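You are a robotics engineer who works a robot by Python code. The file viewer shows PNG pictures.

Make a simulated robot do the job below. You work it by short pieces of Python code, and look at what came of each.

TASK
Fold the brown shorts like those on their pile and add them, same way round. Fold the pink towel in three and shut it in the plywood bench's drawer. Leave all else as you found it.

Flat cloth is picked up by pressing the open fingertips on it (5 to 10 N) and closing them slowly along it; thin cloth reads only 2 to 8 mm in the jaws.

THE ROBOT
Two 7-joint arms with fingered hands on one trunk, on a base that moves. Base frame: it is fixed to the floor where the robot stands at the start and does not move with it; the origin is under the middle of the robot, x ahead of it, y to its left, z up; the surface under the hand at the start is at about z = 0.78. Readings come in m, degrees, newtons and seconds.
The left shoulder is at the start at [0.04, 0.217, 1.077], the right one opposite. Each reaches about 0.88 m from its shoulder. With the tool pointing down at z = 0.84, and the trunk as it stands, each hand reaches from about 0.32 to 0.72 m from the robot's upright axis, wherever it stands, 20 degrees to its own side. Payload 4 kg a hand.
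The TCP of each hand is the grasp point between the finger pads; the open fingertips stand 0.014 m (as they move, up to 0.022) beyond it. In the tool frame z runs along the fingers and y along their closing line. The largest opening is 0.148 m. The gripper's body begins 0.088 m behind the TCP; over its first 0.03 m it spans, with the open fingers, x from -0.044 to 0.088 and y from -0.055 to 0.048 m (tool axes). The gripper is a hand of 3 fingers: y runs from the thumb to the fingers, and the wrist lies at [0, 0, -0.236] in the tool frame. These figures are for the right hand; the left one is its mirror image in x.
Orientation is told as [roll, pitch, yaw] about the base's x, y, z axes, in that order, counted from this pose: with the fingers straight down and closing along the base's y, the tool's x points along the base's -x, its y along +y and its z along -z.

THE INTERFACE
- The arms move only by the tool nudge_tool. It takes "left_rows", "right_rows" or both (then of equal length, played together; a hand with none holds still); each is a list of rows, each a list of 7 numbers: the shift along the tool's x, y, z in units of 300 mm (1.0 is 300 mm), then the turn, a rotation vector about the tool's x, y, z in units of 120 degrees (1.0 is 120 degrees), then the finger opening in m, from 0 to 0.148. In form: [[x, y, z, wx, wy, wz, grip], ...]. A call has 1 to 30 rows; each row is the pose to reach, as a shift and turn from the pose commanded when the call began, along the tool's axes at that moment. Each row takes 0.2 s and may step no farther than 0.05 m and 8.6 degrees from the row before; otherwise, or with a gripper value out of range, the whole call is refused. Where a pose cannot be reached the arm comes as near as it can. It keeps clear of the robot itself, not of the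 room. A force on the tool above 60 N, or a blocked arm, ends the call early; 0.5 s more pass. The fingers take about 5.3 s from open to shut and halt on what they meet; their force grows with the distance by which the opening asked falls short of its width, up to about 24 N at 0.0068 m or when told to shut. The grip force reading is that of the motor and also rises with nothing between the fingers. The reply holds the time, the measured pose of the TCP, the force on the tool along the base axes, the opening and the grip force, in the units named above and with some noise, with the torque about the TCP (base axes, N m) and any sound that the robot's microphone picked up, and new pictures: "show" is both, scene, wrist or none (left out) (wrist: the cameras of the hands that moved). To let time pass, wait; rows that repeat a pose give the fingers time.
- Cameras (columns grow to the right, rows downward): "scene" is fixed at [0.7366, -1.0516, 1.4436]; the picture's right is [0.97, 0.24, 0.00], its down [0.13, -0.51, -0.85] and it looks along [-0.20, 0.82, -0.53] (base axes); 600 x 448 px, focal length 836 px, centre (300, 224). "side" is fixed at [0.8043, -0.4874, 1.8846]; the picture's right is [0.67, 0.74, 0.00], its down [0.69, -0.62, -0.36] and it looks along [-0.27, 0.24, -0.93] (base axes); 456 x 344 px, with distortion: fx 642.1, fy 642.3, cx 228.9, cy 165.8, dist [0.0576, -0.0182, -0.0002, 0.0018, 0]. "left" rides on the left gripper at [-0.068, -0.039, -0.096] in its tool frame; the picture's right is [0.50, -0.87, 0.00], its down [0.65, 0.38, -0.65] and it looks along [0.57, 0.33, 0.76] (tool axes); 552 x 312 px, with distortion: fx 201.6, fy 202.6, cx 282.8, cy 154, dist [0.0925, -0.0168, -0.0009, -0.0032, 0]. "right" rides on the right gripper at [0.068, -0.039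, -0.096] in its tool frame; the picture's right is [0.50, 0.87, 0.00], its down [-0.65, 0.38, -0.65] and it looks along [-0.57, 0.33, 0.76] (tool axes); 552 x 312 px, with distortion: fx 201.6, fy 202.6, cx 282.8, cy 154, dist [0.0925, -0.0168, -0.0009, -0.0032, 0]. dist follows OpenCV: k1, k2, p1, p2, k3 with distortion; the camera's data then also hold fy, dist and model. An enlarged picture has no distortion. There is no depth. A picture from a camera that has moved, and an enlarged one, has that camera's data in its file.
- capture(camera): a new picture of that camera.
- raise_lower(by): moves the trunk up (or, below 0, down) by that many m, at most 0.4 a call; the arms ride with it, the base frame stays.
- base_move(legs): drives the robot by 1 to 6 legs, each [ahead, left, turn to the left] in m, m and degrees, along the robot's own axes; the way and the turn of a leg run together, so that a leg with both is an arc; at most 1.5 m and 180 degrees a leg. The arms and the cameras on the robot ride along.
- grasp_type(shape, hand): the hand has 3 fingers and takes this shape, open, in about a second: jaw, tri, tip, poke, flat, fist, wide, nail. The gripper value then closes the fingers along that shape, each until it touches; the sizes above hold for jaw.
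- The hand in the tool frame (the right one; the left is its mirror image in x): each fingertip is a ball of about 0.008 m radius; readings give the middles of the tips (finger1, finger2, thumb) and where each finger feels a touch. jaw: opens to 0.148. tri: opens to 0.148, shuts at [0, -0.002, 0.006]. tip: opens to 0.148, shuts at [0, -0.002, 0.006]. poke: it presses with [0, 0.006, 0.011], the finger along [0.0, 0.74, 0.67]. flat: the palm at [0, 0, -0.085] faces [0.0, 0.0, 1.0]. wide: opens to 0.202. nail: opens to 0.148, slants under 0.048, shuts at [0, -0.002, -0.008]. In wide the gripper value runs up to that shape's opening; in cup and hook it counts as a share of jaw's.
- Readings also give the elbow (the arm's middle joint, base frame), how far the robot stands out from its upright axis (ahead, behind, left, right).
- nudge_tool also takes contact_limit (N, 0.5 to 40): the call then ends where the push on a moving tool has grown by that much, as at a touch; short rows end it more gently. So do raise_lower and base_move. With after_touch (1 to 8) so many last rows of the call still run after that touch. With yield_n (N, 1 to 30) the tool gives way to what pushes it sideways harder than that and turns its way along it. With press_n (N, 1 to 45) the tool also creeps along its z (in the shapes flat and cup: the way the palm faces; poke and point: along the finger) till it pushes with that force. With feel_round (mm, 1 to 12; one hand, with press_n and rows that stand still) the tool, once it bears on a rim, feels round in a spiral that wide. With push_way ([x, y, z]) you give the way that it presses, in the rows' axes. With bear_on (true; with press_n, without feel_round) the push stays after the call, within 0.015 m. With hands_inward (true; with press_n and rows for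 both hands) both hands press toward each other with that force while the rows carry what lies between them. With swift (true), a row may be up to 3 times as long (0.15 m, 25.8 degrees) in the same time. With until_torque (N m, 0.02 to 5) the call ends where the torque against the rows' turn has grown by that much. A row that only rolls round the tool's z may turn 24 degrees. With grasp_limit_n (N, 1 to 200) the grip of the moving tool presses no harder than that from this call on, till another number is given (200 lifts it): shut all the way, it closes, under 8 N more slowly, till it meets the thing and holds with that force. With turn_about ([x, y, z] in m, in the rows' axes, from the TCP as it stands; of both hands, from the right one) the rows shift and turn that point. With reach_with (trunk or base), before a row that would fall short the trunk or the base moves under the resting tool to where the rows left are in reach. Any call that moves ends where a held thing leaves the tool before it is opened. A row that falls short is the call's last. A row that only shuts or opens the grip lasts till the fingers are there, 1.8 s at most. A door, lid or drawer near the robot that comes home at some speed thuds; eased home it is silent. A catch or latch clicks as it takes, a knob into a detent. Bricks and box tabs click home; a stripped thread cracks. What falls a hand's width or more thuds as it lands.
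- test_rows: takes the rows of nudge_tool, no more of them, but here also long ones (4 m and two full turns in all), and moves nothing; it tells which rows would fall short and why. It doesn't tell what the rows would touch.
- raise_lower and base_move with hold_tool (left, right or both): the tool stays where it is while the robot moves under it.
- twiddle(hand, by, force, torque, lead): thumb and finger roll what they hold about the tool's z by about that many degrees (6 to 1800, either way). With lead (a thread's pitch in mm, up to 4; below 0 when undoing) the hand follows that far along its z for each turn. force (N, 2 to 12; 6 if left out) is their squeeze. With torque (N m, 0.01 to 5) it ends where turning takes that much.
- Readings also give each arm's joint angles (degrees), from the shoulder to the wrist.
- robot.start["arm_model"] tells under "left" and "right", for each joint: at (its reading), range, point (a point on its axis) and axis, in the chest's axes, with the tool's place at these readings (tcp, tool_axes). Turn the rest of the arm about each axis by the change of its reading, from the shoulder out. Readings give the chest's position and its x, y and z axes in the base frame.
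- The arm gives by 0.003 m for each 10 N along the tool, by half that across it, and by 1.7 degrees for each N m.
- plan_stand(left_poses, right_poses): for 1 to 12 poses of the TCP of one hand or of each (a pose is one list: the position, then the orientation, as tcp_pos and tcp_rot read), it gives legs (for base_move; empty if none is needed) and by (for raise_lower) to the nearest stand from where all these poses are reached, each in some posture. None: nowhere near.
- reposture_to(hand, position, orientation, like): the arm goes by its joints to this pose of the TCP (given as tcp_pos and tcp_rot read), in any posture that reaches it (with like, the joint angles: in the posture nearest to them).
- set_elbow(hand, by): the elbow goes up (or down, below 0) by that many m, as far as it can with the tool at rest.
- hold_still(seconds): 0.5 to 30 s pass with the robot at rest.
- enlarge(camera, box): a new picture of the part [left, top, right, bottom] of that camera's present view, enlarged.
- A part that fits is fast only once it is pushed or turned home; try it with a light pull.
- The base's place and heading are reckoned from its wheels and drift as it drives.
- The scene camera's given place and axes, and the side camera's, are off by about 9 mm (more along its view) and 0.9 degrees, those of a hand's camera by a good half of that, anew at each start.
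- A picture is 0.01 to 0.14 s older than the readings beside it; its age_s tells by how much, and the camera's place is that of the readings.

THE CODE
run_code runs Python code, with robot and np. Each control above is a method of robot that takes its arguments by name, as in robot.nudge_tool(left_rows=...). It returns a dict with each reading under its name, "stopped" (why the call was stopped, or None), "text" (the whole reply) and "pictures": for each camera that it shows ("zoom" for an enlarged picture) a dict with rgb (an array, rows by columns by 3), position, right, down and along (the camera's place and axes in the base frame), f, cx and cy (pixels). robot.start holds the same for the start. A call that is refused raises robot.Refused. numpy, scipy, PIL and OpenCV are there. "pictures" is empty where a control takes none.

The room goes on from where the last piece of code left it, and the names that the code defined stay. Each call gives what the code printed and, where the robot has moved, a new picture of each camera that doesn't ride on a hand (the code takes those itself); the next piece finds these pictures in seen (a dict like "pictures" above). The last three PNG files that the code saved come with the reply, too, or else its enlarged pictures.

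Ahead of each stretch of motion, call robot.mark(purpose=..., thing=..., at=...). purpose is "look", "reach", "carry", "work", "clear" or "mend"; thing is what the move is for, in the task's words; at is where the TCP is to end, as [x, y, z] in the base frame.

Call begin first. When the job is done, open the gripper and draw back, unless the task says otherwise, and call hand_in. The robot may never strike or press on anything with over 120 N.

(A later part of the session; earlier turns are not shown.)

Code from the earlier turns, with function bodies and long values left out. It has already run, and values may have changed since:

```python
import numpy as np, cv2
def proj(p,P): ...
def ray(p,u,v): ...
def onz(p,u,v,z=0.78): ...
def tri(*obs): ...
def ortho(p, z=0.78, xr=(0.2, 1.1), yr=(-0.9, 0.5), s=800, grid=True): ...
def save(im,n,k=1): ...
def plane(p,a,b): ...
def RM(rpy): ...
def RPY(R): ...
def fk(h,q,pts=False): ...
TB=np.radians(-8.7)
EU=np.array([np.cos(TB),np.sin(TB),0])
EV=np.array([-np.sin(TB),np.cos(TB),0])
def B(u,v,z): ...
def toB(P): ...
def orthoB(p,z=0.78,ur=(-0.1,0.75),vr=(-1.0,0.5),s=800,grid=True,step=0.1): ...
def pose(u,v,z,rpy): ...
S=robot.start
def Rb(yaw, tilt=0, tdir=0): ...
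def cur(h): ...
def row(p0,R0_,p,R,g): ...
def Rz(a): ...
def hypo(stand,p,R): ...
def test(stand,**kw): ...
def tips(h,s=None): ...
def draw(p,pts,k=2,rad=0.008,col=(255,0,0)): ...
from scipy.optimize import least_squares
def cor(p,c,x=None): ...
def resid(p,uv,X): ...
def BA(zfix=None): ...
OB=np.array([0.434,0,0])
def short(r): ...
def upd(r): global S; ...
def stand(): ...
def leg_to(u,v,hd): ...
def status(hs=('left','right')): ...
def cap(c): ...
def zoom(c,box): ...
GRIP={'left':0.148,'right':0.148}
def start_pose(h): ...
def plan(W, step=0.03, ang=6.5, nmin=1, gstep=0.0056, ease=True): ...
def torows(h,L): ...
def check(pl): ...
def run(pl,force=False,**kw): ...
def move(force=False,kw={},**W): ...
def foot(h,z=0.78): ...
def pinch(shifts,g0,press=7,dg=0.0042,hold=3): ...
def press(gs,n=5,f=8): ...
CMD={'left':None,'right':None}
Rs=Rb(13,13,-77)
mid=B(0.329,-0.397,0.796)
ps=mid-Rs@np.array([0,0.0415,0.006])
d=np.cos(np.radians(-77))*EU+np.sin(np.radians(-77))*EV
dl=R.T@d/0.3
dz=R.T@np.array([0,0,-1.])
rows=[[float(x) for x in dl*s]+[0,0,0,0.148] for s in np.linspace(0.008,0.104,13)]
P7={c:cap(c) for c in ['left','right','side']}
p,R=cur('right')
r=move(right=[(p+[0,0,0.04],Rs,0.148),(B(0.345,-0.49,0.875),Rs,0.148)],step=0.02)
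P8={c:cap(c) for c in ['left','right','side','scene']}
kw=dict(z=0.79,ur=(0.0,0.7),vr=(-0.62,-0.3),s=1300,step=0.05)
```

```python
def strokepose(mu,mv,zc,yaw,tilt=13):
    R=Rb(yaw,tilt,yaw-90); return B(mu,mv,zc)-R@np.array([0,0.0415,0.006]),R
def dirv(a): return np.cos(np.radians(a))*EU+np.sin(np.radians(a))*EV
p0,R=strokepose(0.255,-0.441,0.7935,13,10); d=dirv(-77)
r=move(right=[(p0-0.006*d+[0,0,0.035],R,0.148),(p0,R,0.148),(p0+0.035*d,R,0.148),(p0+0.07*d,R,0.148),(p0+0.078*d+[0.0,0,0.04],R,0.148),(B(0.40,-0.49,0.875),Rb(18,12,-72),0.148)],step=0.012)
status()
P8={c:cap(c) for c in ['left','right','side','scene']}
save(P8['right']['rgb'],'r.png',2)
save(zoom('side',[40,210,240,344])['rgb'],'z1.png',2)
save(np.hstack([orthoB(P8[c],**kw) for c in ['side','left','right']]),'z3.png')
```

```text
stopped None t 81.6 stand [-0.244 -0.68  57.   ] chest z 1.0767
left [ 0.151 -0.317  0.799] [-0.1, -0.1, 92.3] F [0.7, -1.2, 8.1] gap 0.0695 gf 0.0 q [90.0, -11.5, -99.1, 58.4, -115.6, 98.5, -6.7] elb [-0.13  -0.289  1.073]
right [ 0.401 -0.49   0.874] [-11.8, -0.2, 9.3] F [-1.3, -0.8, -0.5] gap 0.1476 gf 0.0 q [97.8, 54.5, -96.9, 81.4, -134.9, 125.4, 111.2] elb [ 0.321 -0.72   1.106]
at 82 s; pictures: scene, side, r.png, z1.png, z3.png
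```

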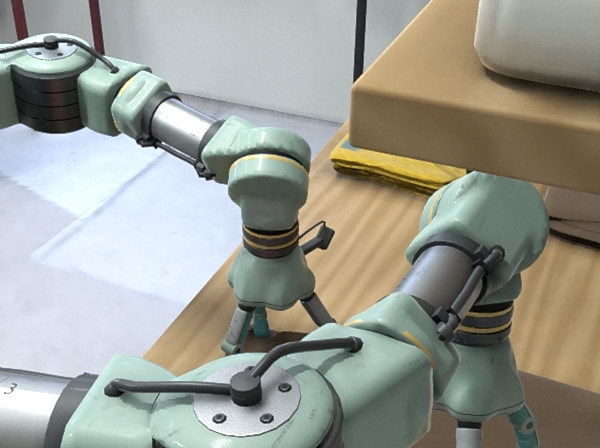

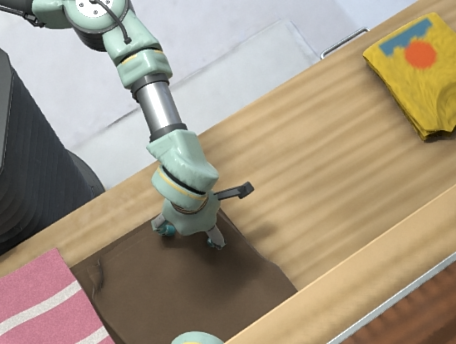

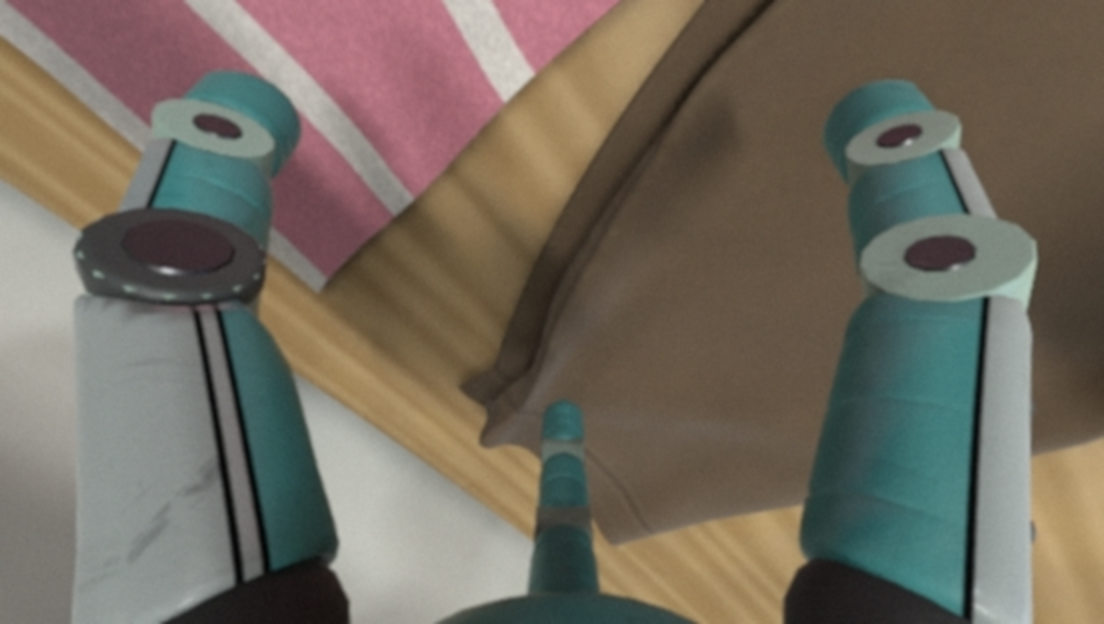

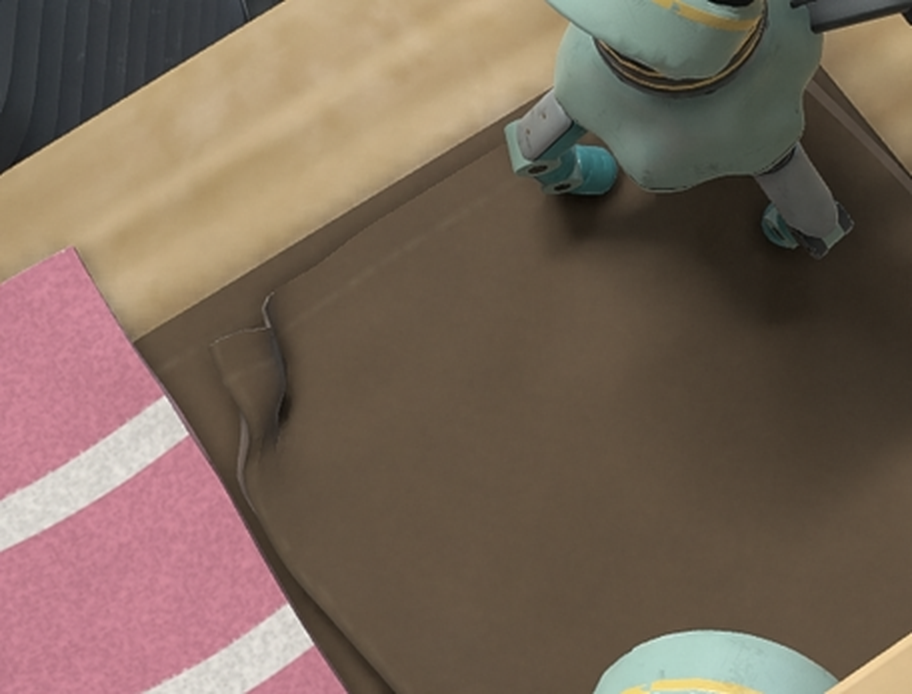

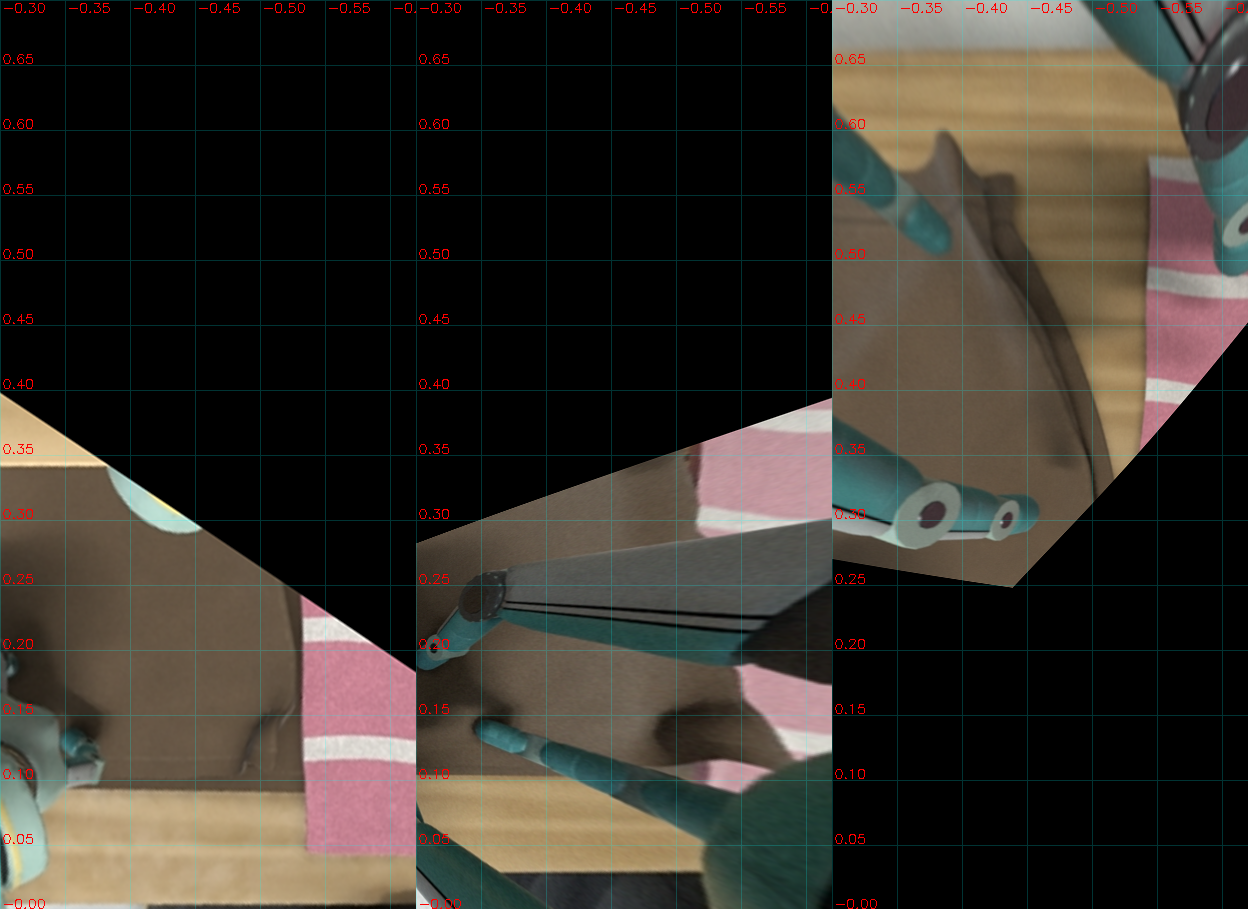

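```python
pa,Ra=strokepose(0.479,-0.394,0.7935,20,8); da=dirv(-78)
pb,Rb_=strokepose(0.197,-0.462,0.7935,4,8); db=dirv(-92)
Wp=[(pa+[0,0,0.035],Ra,0.148),(pa,Ra,0.148),(pa+0.033*da,Ra,0.148),(pa+0.064*da,Ra,0.148),(pa+0.068*da+[0,0,0.04],Ra,0.148),
    (pb+[0,0,0.04],Rb_,0.148),(pb,Rb_,0.148),(pb+0.033*db,Rb_,0.148),(pb+0.066*db+[0,0,0.001],Rb_,0.148),(pb+0.07*db+[0,0,0.05],Rb_,0.148)]
r=move(right=Wp,step=0.014)
status()
P8={c:cap(c) for c in ['left','right','side','scene']}
save(P8['right']['rgb'],'r.png',2)
save(P8['left']['rgb'],'l.png',2)
save(np.hstack([orthoB(P8[c],**kw) for c in ['side','left','right']]),'z3.png')
```

```text
stopped None t 94.5 stand [-0.244 -0.68  57.   ] chest z 1.0761
left [ 0.151 -0.317  0.798] [-0.1, 0.0, 92.2] F [1.1, -1.2, 7.9] gap 0.0709 gf 0.1 q [89.9, -11.5, -99.1, 58.2, -115.6, 98.5, -6.9] elb [-0.13  -0.29   1.072]
right [ 0.198 -0.572  0.854] [-7.7, -0.1, -4.6] F [-0.8, -0.8, -0.4] gap 0.1474 gf 0.0 q [86.1, 65.3, -82.2, 132.8, -129.1, 125.9, 166.5] elb [ 0.324 -0.788  1.069]
at 95 s; pictures: scene, side, r.png, l.png, z3.png
```

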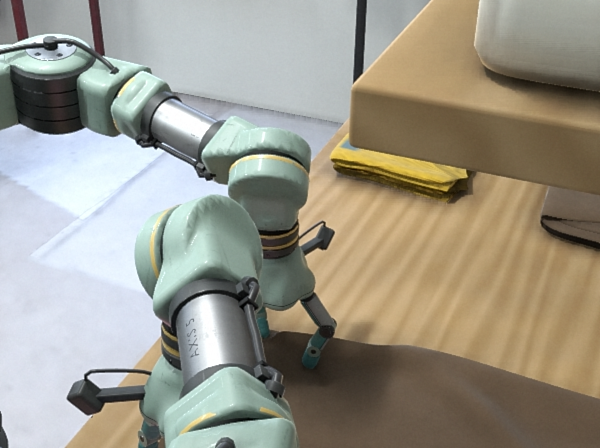

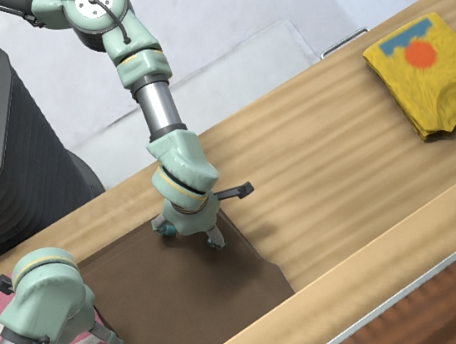

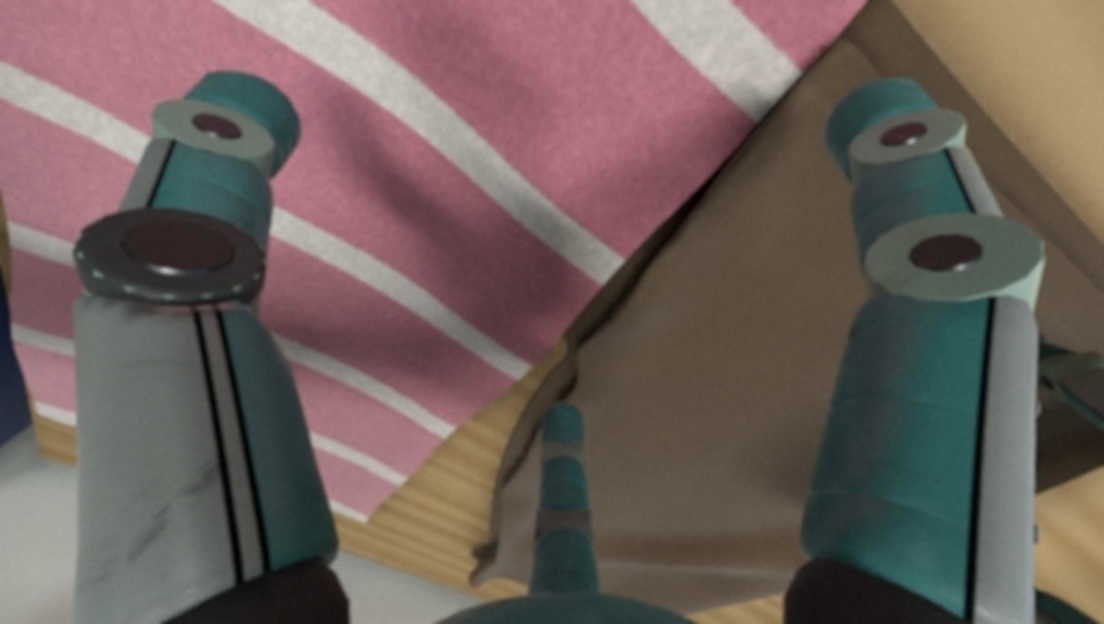

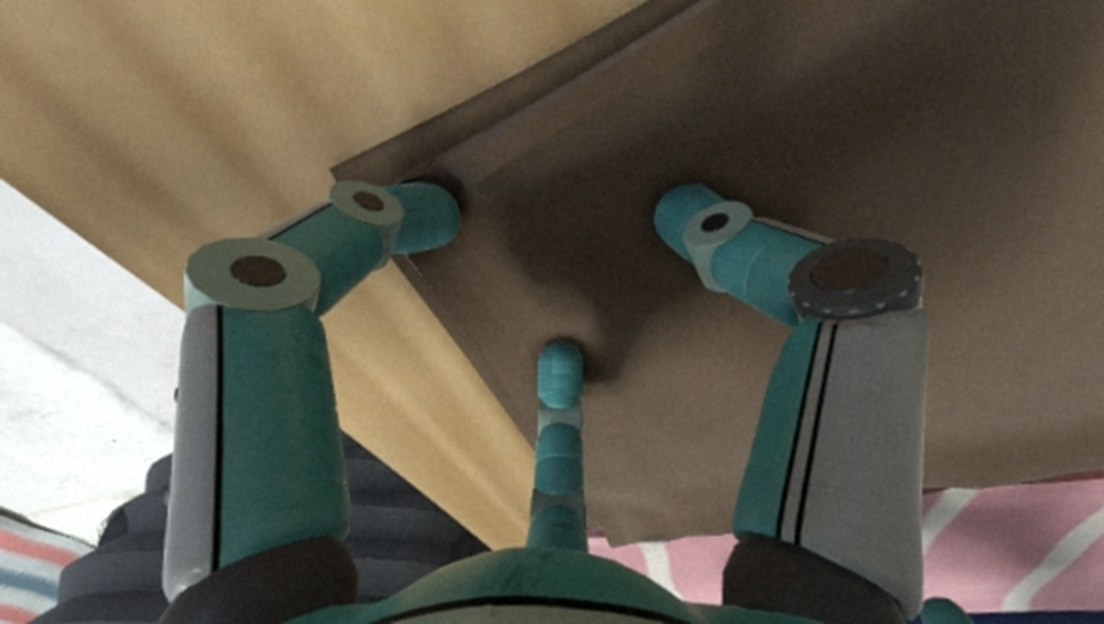

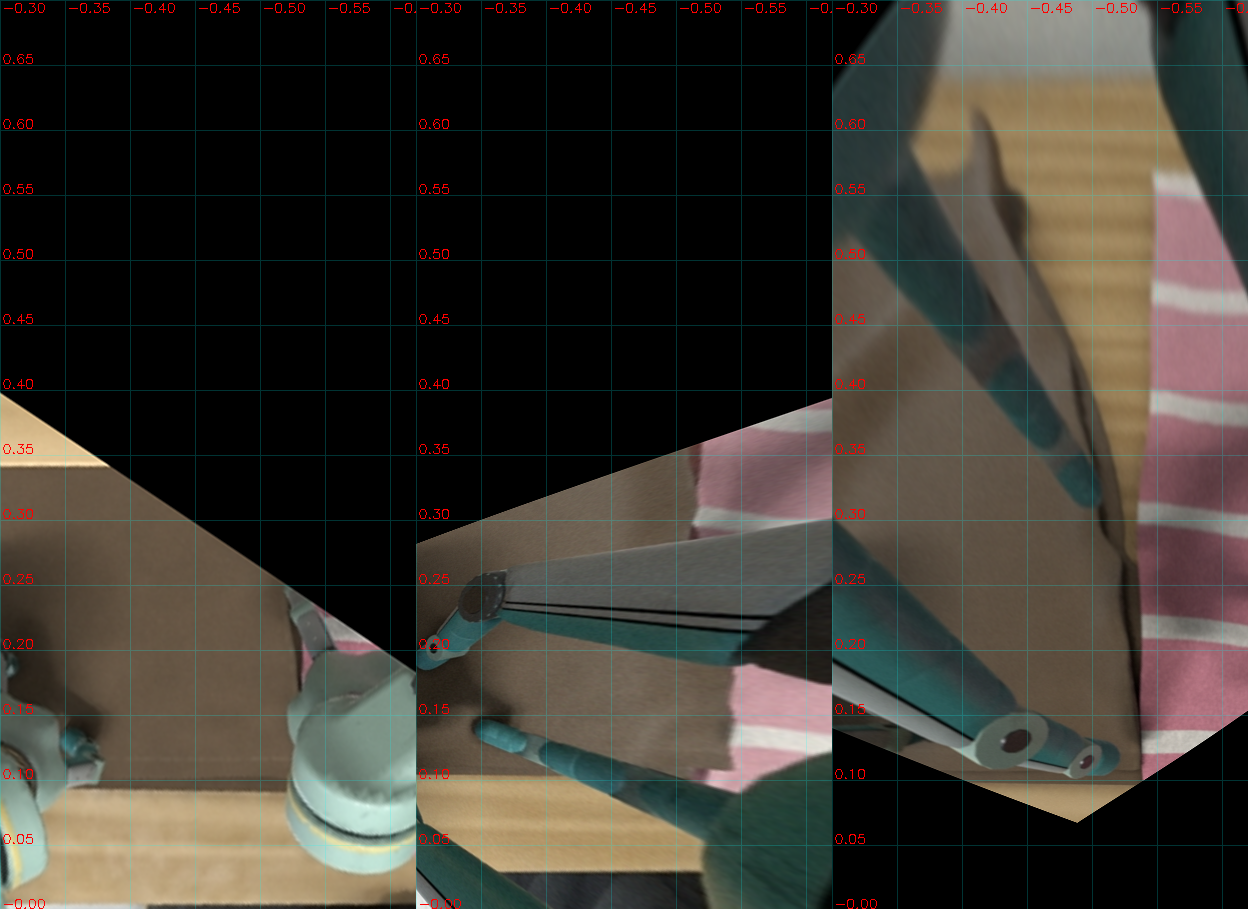

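```python
tgt=(-0.28,-0.38,0,0)
Lh=hypo(tgt,B(0.305,-0.28,0.89),Rb(120,8,-90)); Rh=hypo(tgt,B(0.305,-0.48,0.89),Rb(70,8,100))
print(toB(Lh[0]),toB(Rh[0]))
robot.mark(purpose='reach',thing='brown shorts',at=[float(x) for x in B(0.305,-0.28,0.80)])
CMD['left']=None
pl,Rl=cur('left'); pr,Rr=start_pose('right')
r=move(left=[(pl+[0,0,0.045],Rl,0.075),(*Lh,0.10)],right=[(pr+[0,0,0.03],Rb(14,4,-86),0.14),(*Rh,0.10)],step=0.04,ang=7.5)
status()
if r is not None and not r['stopped']:
    L=leg_to(*tgt[:3]); print(L)
    r=upd(robot.base_move(legs=[L])); CMD={'left':None,'right':None}
    status()
    P9={c:cap(c) for c in ['left','right','side','scene']}
    save(P9['right']['rgb'],'r.png',2)
    save(P9['left']['rgb'],'l.png',2)
    kw=dict(z=0.783,ur=(-0.05,0.7),vr=(-0.62,-0.15),s=1000,step=0.05)
    save(np.hstack([orthoB(P9[c],**kw) for c in ['side','left','right']]),'z3.png')
```

```text
[-0.009 -0.134  0.89 ] [ 0.158 -0.243  0.89 ]
stopped None t 99.9 stand [-0.244 -0.68  57.   ] chest z 1.077
left [-0.01  -0.134  0.887] [4.0, 7.0, 168.6] F [-0.3, -0.4, 0.5] gap 0.0992 gf 0.0 q [93.7, 23.0, -87.8, 74.7, -116.8, 106.5, 48.1] elb [-0.314 -0.176  1.101]
right [ 0.159 -0.243  0.889] [4.0, -7.0, 118.2] F [-0.7, -0.3, 0.1] gap 0.0982 gf 0.0 q [96.0, 22.6, -91.6, 73.1, -112.3, 105.1, 37.3] elb [ 0.241 -0.535  1.113]
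[0.11622683962562044, 0.29223429467675227, -57.0]
stopped None t 102.9 stand [-0.281 -0.383  1.3  ] chest z 1.077
left [ 0.301 -0.271  0.887] [4.0, 6.9, 112.7] F [-0.3, -0.5, 0.8] gap 0.0992 gf 0.1 q [93.7, 23.0, -87.8, 74.8, -116.8, 106.5, 48.1] elb [ 0.096 -0.043  1.102]
right [ 0.305 -0.472  0.89 ] [3.9, -7.0, 62.3] F [-0.6, 0.7, 0.1] gap 0.0982 gf 0.1 q [96.0, 22.6, -91.6, 73.0, -112.3, 105.0, 37.3] elb [ 0.11  -0.704  1.113]
at 103 s; pictures: scene, side, r.png, l.png, z3.png
```

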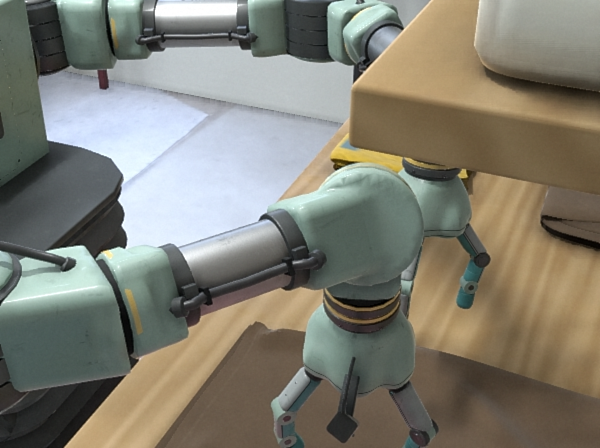

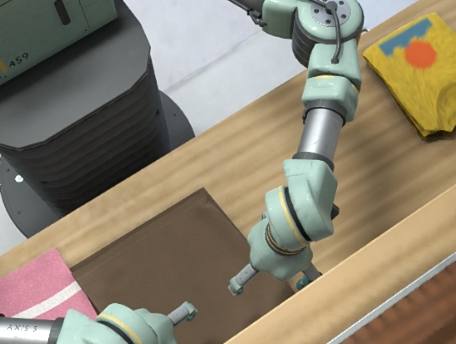

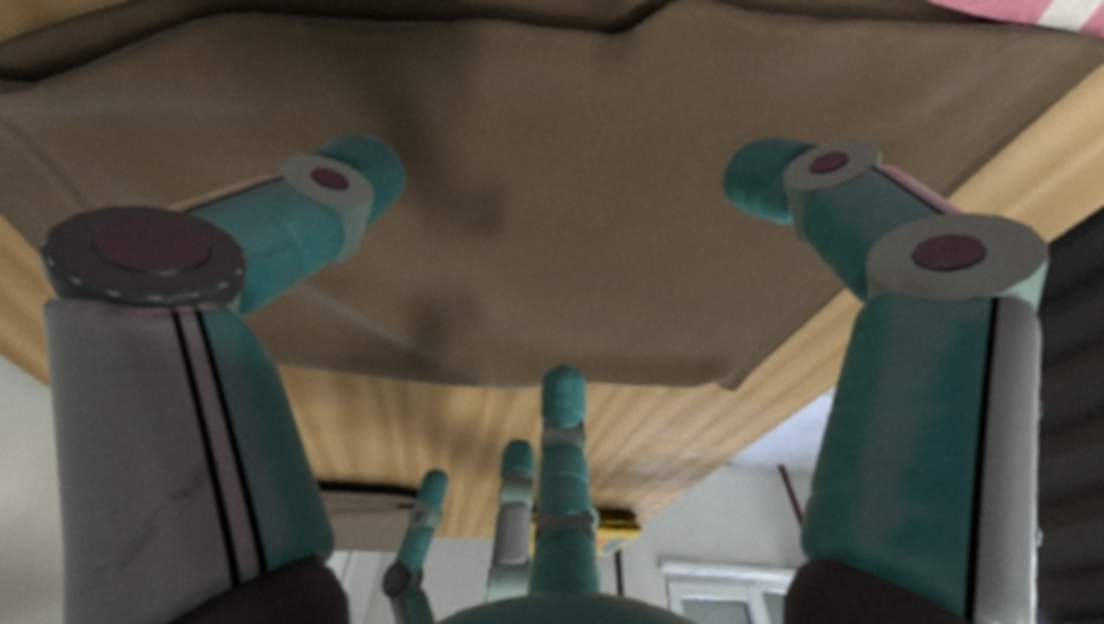

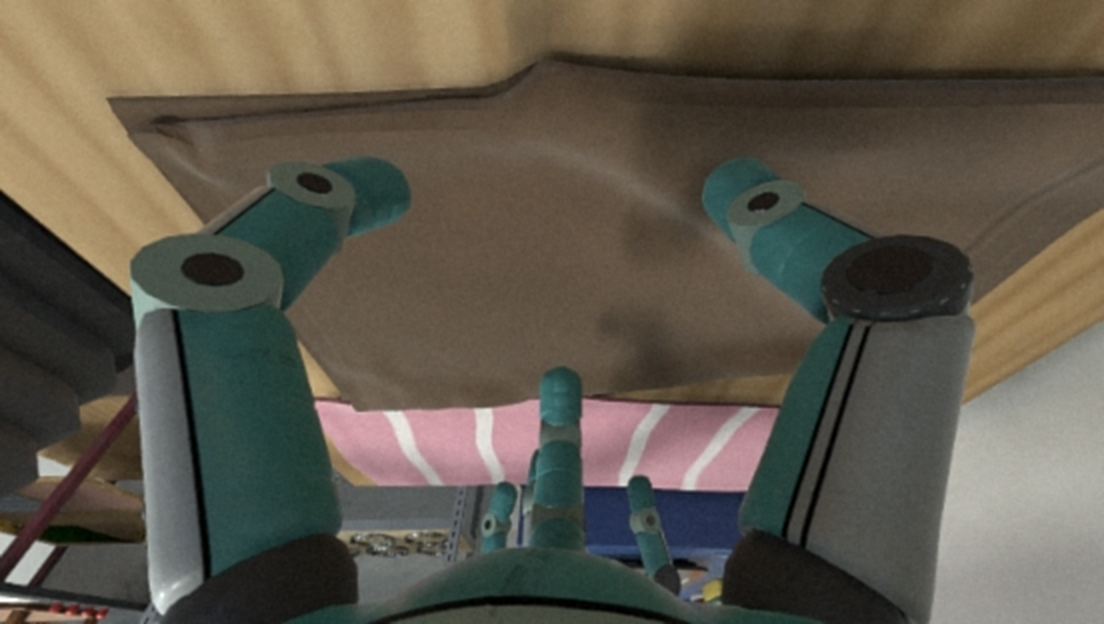

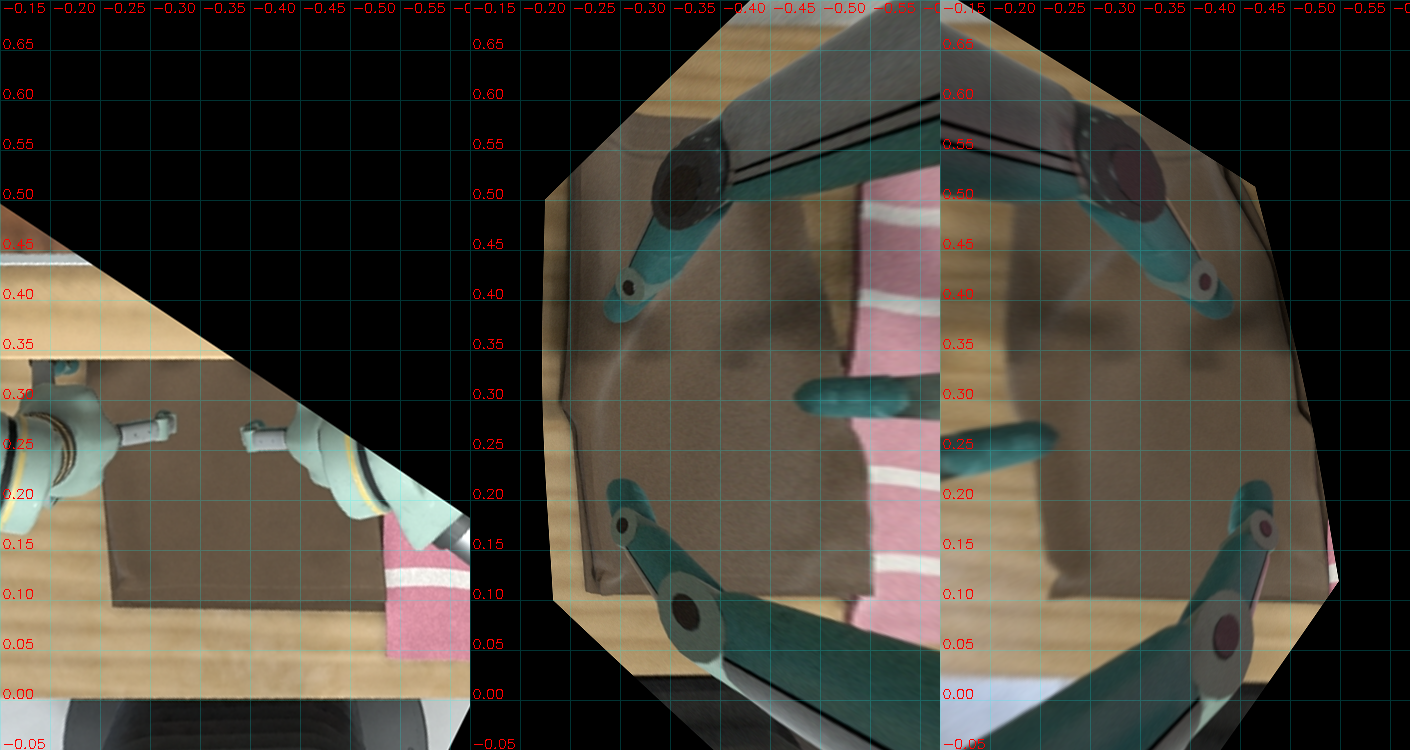

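```python
TB0=np.radians(-8.7); OB0=np.array([0.434,0,0]); EU0=np.array([np.cos(TB0),np.sin(TB0),0]); EV0=np.array([-np.sin(TB0),np.cos(TB0),0])
DR=np.zeros(3)
def setdrift(d):
    global DR,TB,OB,EU,EV
    DR=np.array(d,float); TB=TB0+DR[2]; EU=np.array([np.cos(TB),np.sin(TB),0]); EV=np.array([-np.sin(TB),np.cos(TB),0]); OB=OB0+DR[0]*EU0+DR[1]*EV0
def fixcam(p):
    A=Rz(np.degrees(DR[2])); q=dict(p); q['position']=A@(np.array(p['position'])-OB0)+OB
    for k in ['right','down','along']: q[k]=A@np.array(p[k])
    return q
def rawcap(c): return cor(robot.capture(camera=c)['pictures'][c],c)
def rawzoom(c,box): return cor(robot.enlarge(camera=c,box=[int(b) for b in box])['pictures']['zoom'],c)
def cap(c): p=rawcap(c); return fixcam(p) if c in('scene','side') else p
def zoom(c,box): p=rawzoom(c,box); return fixcam(p) if c in('scene','side') else p
ZT=0.7785
def fitdrift(pts=[],edge=[],fing=[],prior=(0.02,0.02,0.01)):
    d0=DR.copy()
    def f(d):
        setdrift(d); r=list((d-d0)/np.array(prior))
        for p,uv,X in pts: r+=list((toB(onz(p,*uv,X[2]))-X)[:2]/0.003)
        for p,uv in edge: r.append(toB(onz(p,*uv,ZT-0.002))[0]/0.003)
        for p,uv,X in fing: r+=list(resid(fixcam(p),uv,X)/0.002)
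        return np.array(r)
    s=least_squares(f,d0,x_scale=0.01); print(f(s.x).round(1)); setdrift(s.x); print('drift',DR[:2],np.degrees(DR[2]))
sd=P9['side']; scn=P9['scene']
Xh=toB(onz(sd,203.5,187.5,0.781)); print(Xh)
tl,tr=tips('left'),tips('right')
print(proj(sd,tl),proj(sd,tr),proj(scn,tl),proj(scn,tr))
Zs=rawzoom('side',[160,250,330,344]); save(draw(Zs,np.vstack([tl,tr]),2),'z1.png'); print(proj(Zs,np.vstack([tl,tr]))*2)
Zc=rawzoom('scene',[250,260,500,448]); save(draw(Zc,np.vstack([tl,tr]),2),'z2.png'); print(proj(Zc,np.vstack([tl,tr]))*2)
```

```text
[ 0.094 -0.262  0.781]
[[262.932 238.855]
 [237.181 294.307]
 [301.334 290.564]] [[123.953 339.651]
 [186.694 321.444]
 [168.616 390.661]] [[379.841 283.482]
 [402.936 331.505]
 [468.417 303.559]] [[298.56  449.68 ]
 [367.986 381.648]
 [413.552 468.795]]
[[ 552.746  123.387]
 [ 414.19   420.413]
 [ 758.031  399.724]
 [-192.334  661.302]
 [ 143.339  565.21 ]
 [  47.128  932.048]]
[[ 623.106  111.881]
 [ 733.173  340.744]
 [1045.242  207.561]
 [ 235.736  903.945]
 [ 566.607  579.715]
 [ 783.763  995.041]]
at 103 s; pictures: z1.png, z2.png
```

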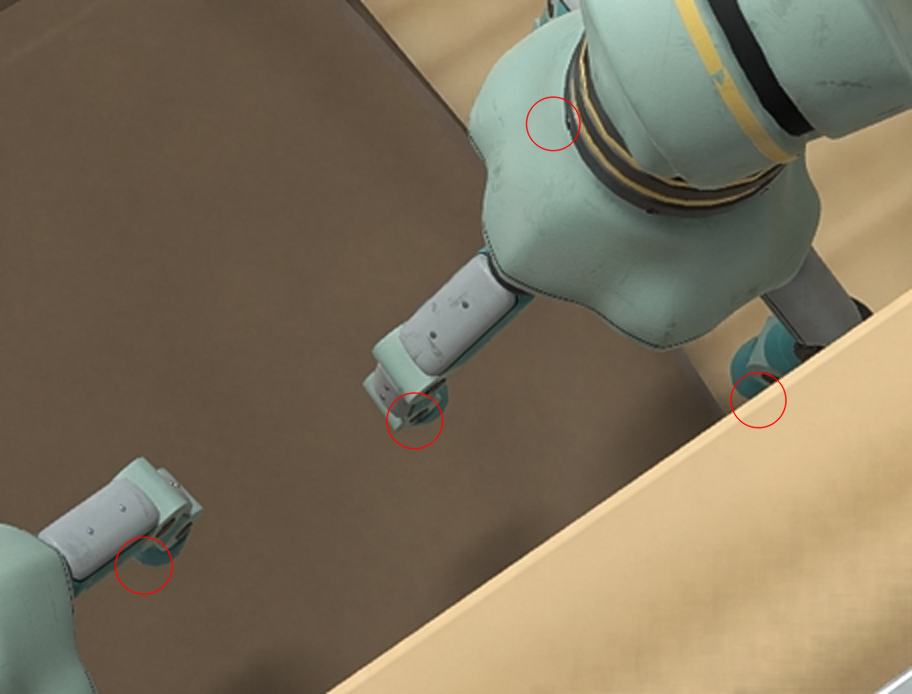

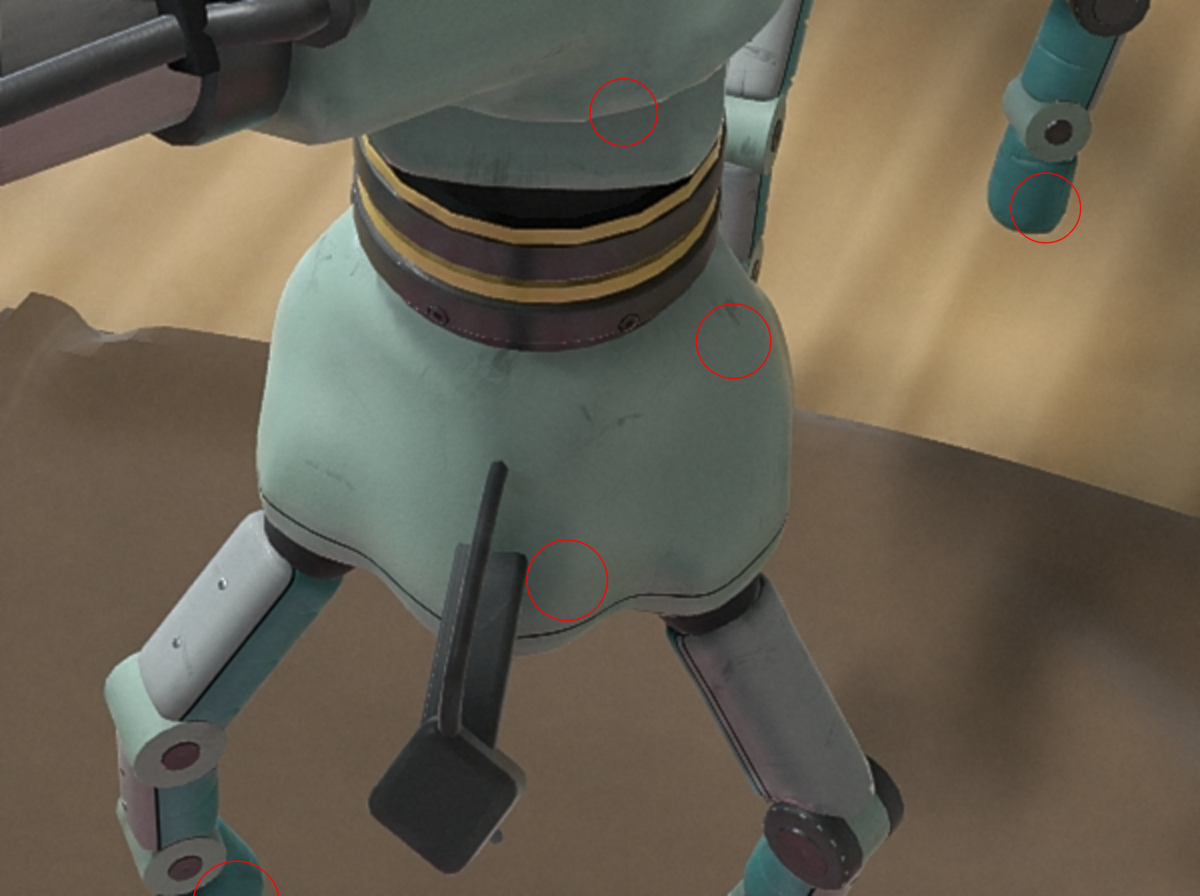

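```python
fitdrift(pts=[(P9['left'],(107/2,98/2),Xh)],edge=[(P9['left'],(0,190/2)),(P9['left'],(130/2,296/2)),(P9['right'],(1100/2,210/2)),(P9['right'],(730/2,463/2))],
  fing=[(Zs,(418/2,394/2),tl[1]),(Zs,(762/2,370/2),tl[2]),(Zs,(156/2,535/2),tr[1]),(Zc,(1030/2,194/2),tl[2]),(Zc,(220/2,878/2),tr[0])])
for n,uv in dict(hemRi=(107,98),hemLi=(132,134),crotchtop=(545,62),innertop=(500,92),fold1=(700,78),fold2=(1000,80),waistedge=(1090,222),band=(1060,180)).items(): print(n,toB(onz(P9['left'],uv[0]/2,uv[1]/2,0.783)))
for n,uv in dict(e1=(230,14),e2=(470,22),e3=(610,33),e4=(680,3),hemLo=(1055,40),hemR=(1100,55),bot=(150,5),bot2=(0,45),e0=(60,78)).items(): print(n,toB(onz(P9['right'],uv[0]/2,uv[1]/2,0.785)))
status()
```

```text
[ 0.4 -0.3 -0.1  1.8  0.3  2.5  2.9 -0.7 -0.5 -0.6  0.4  0.1 -0.4 -0.   0.  -1.  -0.7  0.1 -1.2  0.5  0.6 -0.7  0.3  0.4]
drift [ 0.007 -0.005] -0.07515940204734943
hemRi [ 0.102 -0.26   0.783]
hemLi [ 0.1   -0.276  0.783]
crotchtop [ 0.288 -0.237  0.783]
innertop [ 0.268 -0.249  0.783]
fold1 [ 0.354 -0.242  0.783]
fold2 [ 0.479 -0.245  0.783]
waistedge [ 0.584 -0.318  0.783]
band [ 0.546 -0.292  0.783]
e1 [ 0.428 -0.475  0.785]
e2 [ 0.342 -0.494  0.785]
e3 [ 0.287 -0.502  0.785]
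e4 [ 0.264 -0.516  0.785]
hemLo [ 0.117 -0.53   0.785]
hemR [ 0.094 -0.529  0.785]
bot [ 0.455 -0.471  0.785]
bot2 [ 0.515 -0.443  0.785]
e0 [ 0.502 -0.434  0.785]
stopped None t 102.9 stand [-0.288 -0.378  1.375] chest z 1.077
left [ 0.294 -0.266  0.887] [4.0, 6.9, 112.7] F [-0.3, -0.5, 0.8] gap 0.0992 gf 0.1 q [93.7, 23.0, -87.8, 74.8, -116.8, 106.5, 48.1] elb [ 0.088 -0.038  1.102]
right [ 0.299 -0.467  0.89 ] [3.9, -7.0, 62.3] F [-0.6, 0.7, 0.1] gap 0.0982 gf 0.1 q [96.0, 22.6, -91.6, 73.0, -112.3, 105.0, 37.3] elb [ 0.103 -0.698  1.113]
at 103 s; pictures: none, as the robot has not moved
```

```python
def pairpose(h,mu,mv,zc,yaw,g,tilt=8):
    r=g/2+0.008; sx=-1 if h=='left' else 1
    m=np.array([sx*0.433*r,-0.25*r,0.006]); az=(yaw-30) if h=='left' else (yaw-150)   # azimuth of the pair (camera side)
    R=Rb(yaw,tilt,az+180); return B(mu,mv,zc)-R@m,R
def pinch2(hs,g0,press=10,dg=0.0042,hold=3,keep=1.0):
    n=int(round(g0/dg)); a={}
    for h in hs:
        sx=-1 if h=='left' else 1; d=keep*np.array([sx*0.433,-0.25,0])*(g0/2)/0.3
        rows=[[float(d[0]*k/n),float(d[1]*k/n),0,0,0,0,float(g0*(1-k/n))] for k in range(1,n+1)]
        a[h+'_rows']=rows+[rows[-1]]*hold
    r=upd(robot.nudge_tool(**a,press_n=press))
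    for h in hs: CMD[h]=None; GRIP[h]=0.0
    return r
pL,RL=pairpose('left',0.31,-0.273,0.797,122,0.08); pR,RR=pairpose('right',0.31,-0.488,0.797,65,0.08)
robot.mark(purpose='reach',thing='brown shorts',at=[float(x) for x in pL])
r=move(left=[(pL+[0,0,0.025],RL,0.08),(pL,RL,0.08)],right=[(pR+[0,0,0.025],RR,0.08),(pR,RR,0.08)],step=0.014)
press({'left':0.08,'right':0.08},n=6,f=9.5); status()
print([toB(t) for t in tips('left')],[toB(t) for t in tips('right')])
save(np.vstack([cap('left')['rgb'],cap('right')['rgb']]),'l0.png',1.6)
robot.mark(purpose='work',thing='brown shorts',at=[float(x) for x in pL])
r=pinch2(['left','right'],0.08,press=9.5)
status(); print(S['left_fingertips'],S['right_fingertips'])
save(zoom('left',[140,40,420,200])['rgb'],'l.png',2);save(zoom('right',[140,40,420,200])['rgb'],'r.png',2)
```

```text
stopped None t 106.8 stand [-0.288 -0.378  1.375] chest z 1.0771
left [ 0.311 -0.296  0.801] [4.0, 6.6, 113.3] F [1.2, 1.6, 9.2] gap 0.0802 gf 0.0 q [85.3, 16.5, -88.9, 65.9, -119.2, 98.6, 49.3] elb [ 0.099 -0.077  1.049]
right [ 0.308 -0.463  0.801] [3.9, -6.6, 56.0] F [-1.3, -2.6, 11.2] gap 0.0802 gf 0.0 q [86.7, 21.1, -91.8, 70.0, -115.9, 96.7, 45.4] elb [ 0.108 -0.688  1.057]
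[array([ 0.268, -0.274,  0.792]), array([ 0.313, -0.344,  0.802]), array([ 0.352, -0.272,  0.792])] [array([ 0.267, -0.49 ,  0.792]), array([ 0.304, -0.415,  0.802]), array([ 0.351, -0.483,  0.792])]
stopped None t 111.4 stand [-0.288 -0.378  1.375] chest z 1.0771
left [ 0.311 -0.281  0.796] [3.9, 7.6, 113.3] F [1.2, -6.6, 10.4] gap 0.0122 gf 24.6 q [84.5, 19.1, -88.5, 68.1, -119.2, 97.2, 49.4] elb [ 0.095 -0.061  1.045]
right [ 0.309 -0.476  0.794] [4.3, -7.5, 56.4] F [1.7, 10.4, 11.4] gap 0.0213 gf 24.0 q [85.8, 23.0, -91.5, 70.3, -115.2, 95.4, 43.8] elb [ 0.103 -0.7    1.052]
[[-0.0032, 0.0049, 0.0017], [0.0081, 0.0051, 0.0045], [-0.0003, -0.0094, 0.0032]] [[0.0077, 0.0068, 0.0017], [-0.0115, 0.0037, 0.0029], [-0.0001, -0.0092, 0.0015]]
at 111 s; pictures: scene, side, l0.png, l.png, r.png
```

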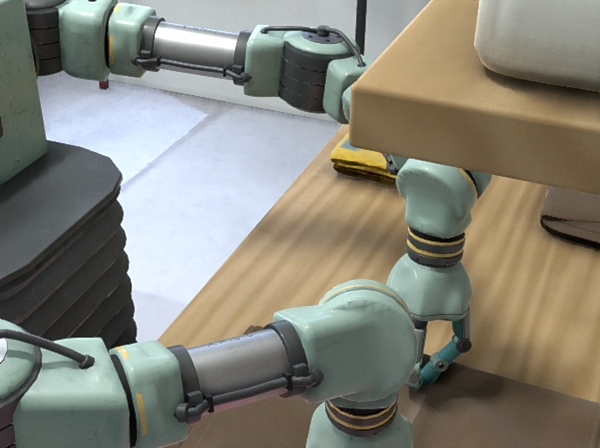

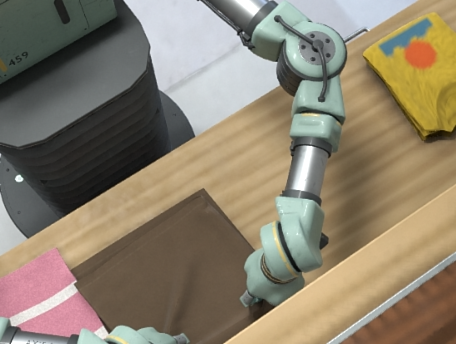

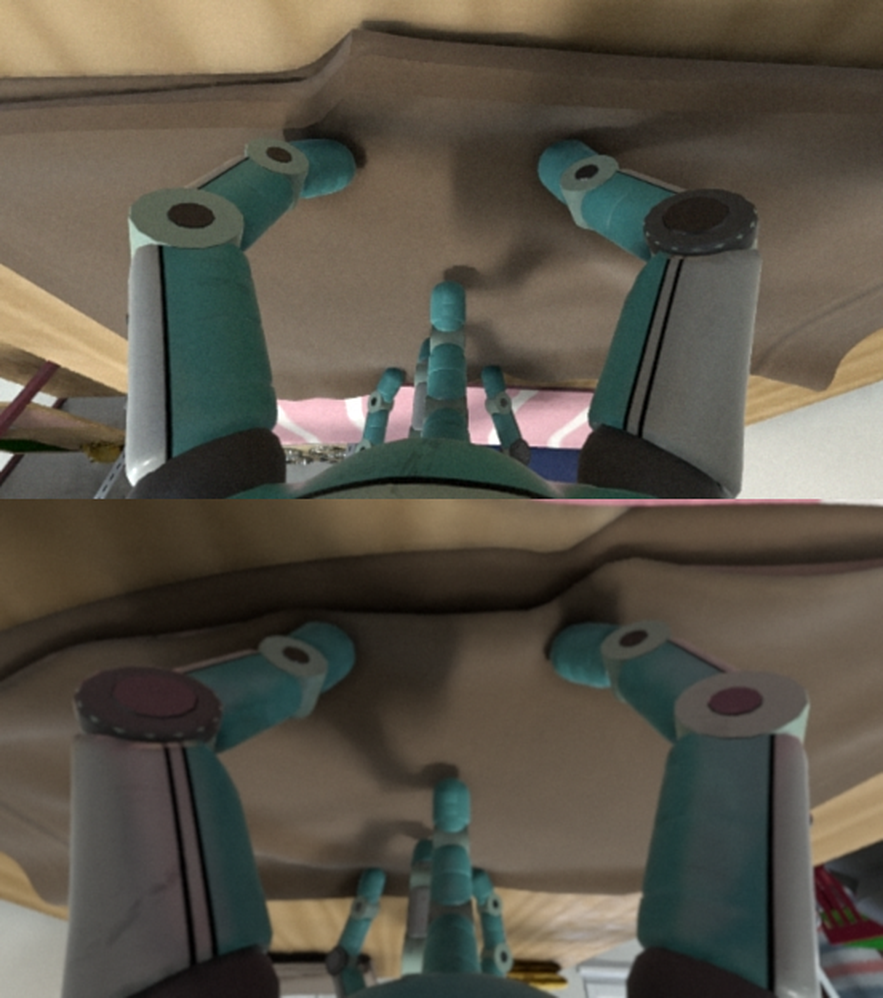

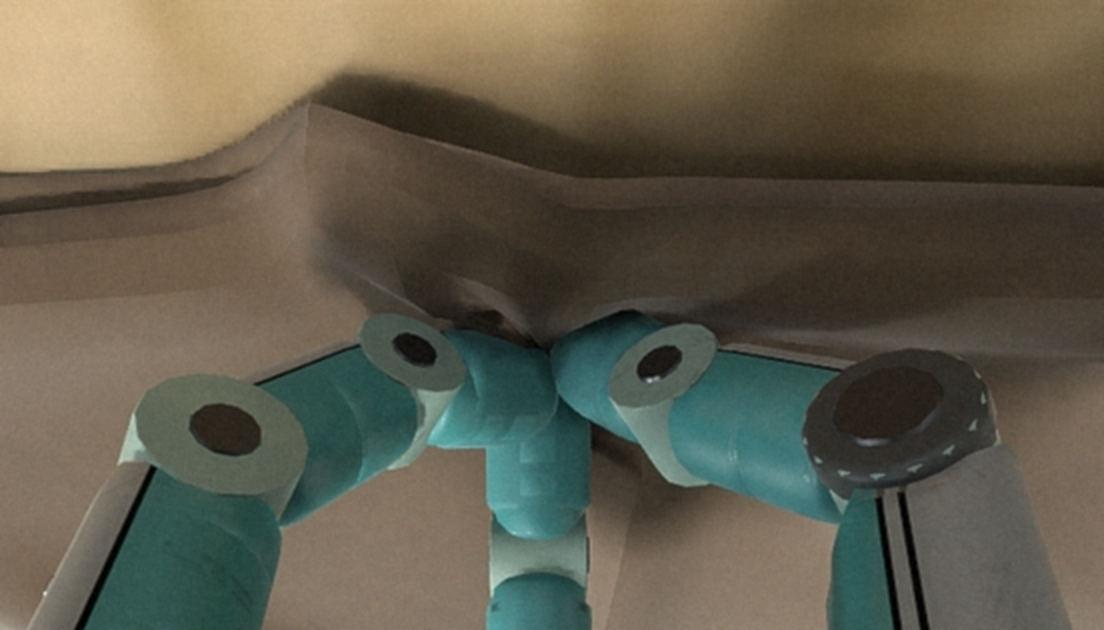

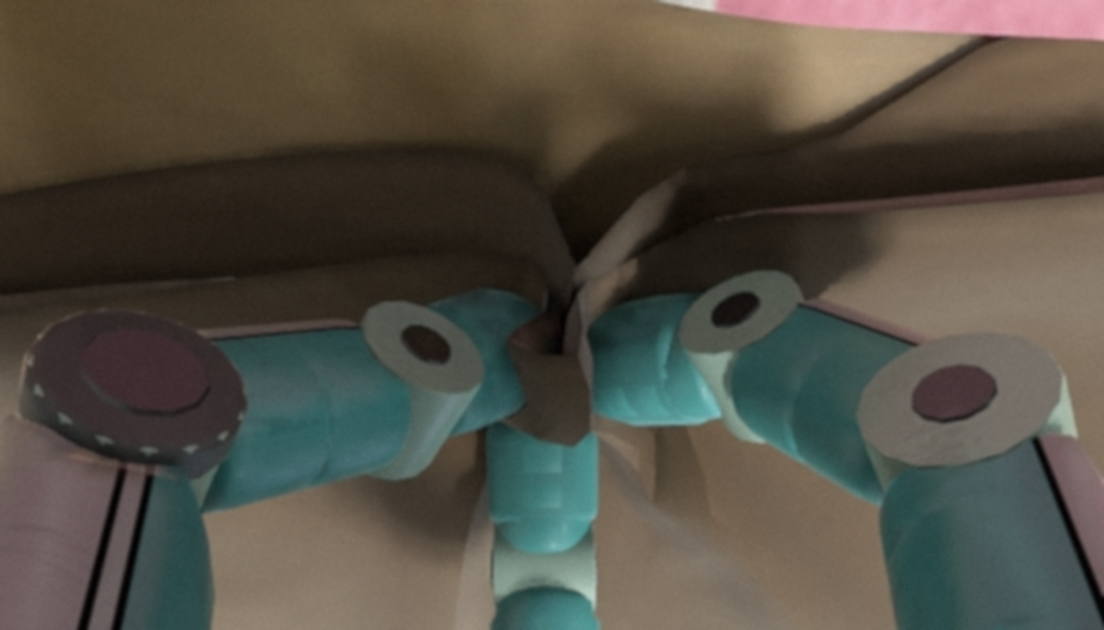

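```python
robot.mark(purpose='mend',thing='brown shorts',at=[float(x) for x in B(0.315,-0.28,0.80)])
pl,Rl=cur('left'); pr,Rr=cur('right')
r=move(force=True,left=[(pl-0.004*EV+[0,0,0.006],Rl,0.02),(pl-0.002*EV+[0,0,0.028],Rl,0.05),(B(0.315,-0.28,0.83),RL,0.085)],right=[(pr+0.003*EV+[0,0,0.004],Rr,0),(pr+0.004*EV+[0,0,0.016],Rr,0),(pr+0.004*EV+[0,0,0.025],Rr,0)])
status(); print(S['left_fingertips'],S['right_fingertips'])
Pa={c:cap(c) for c in ['left','right','side','scene']}
save(draw(Pa['left'],foot('left',0.785),2),'l.png');save(zoom('right',[140,10,420,170])['rgb'],'r.png',2)
kw=dict(z=0.785,ur=(-0.05,0.7),vr=(-0.62,-0.15),s=1000,step=0.05)
save(np.hstack([orthoB(Pa[c],**kw) for c in ['side','left','right']]),'z3.png')
```

```text
stopped None t 115.4 stand [-0.288 -0.378  1.375] chest z 1.077
left [ 0.314 -0.277  0.824] [4.1, 6.4, 113.7] F [0.2, -0.3, 0.9] gap 0.0844 gf 0.1 q [88.0, 18.7, -89.2, 67.1, -118.0, 100.7, 47.8] elb [ 0.097 -0.064  1.066]
right [ 0.309 -0.478  0.813] [4.3, -6.9, 56.0] F [-0.3, 1.0, -1.0] gap 0.0207 gf 24.3 q [88.1, 23.2, -91.8, 71.2, -114.8, 97.7, 43.9] elb [ 0.104 -0.702  1.066]
[[-0.0428, 0.0252, 0.0066], [0.0428, 0.0253, 0.0058], [-0.0001, -0.0507, 0.0064]] [[0.0077, 0.0061, 0.0013], [-0.0104, 0.003, 0.0026], [-0.0001, -0.0092, 0.0015]]
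at 119 s; pictures: scene, side, l.png, r.png, z3.png
```

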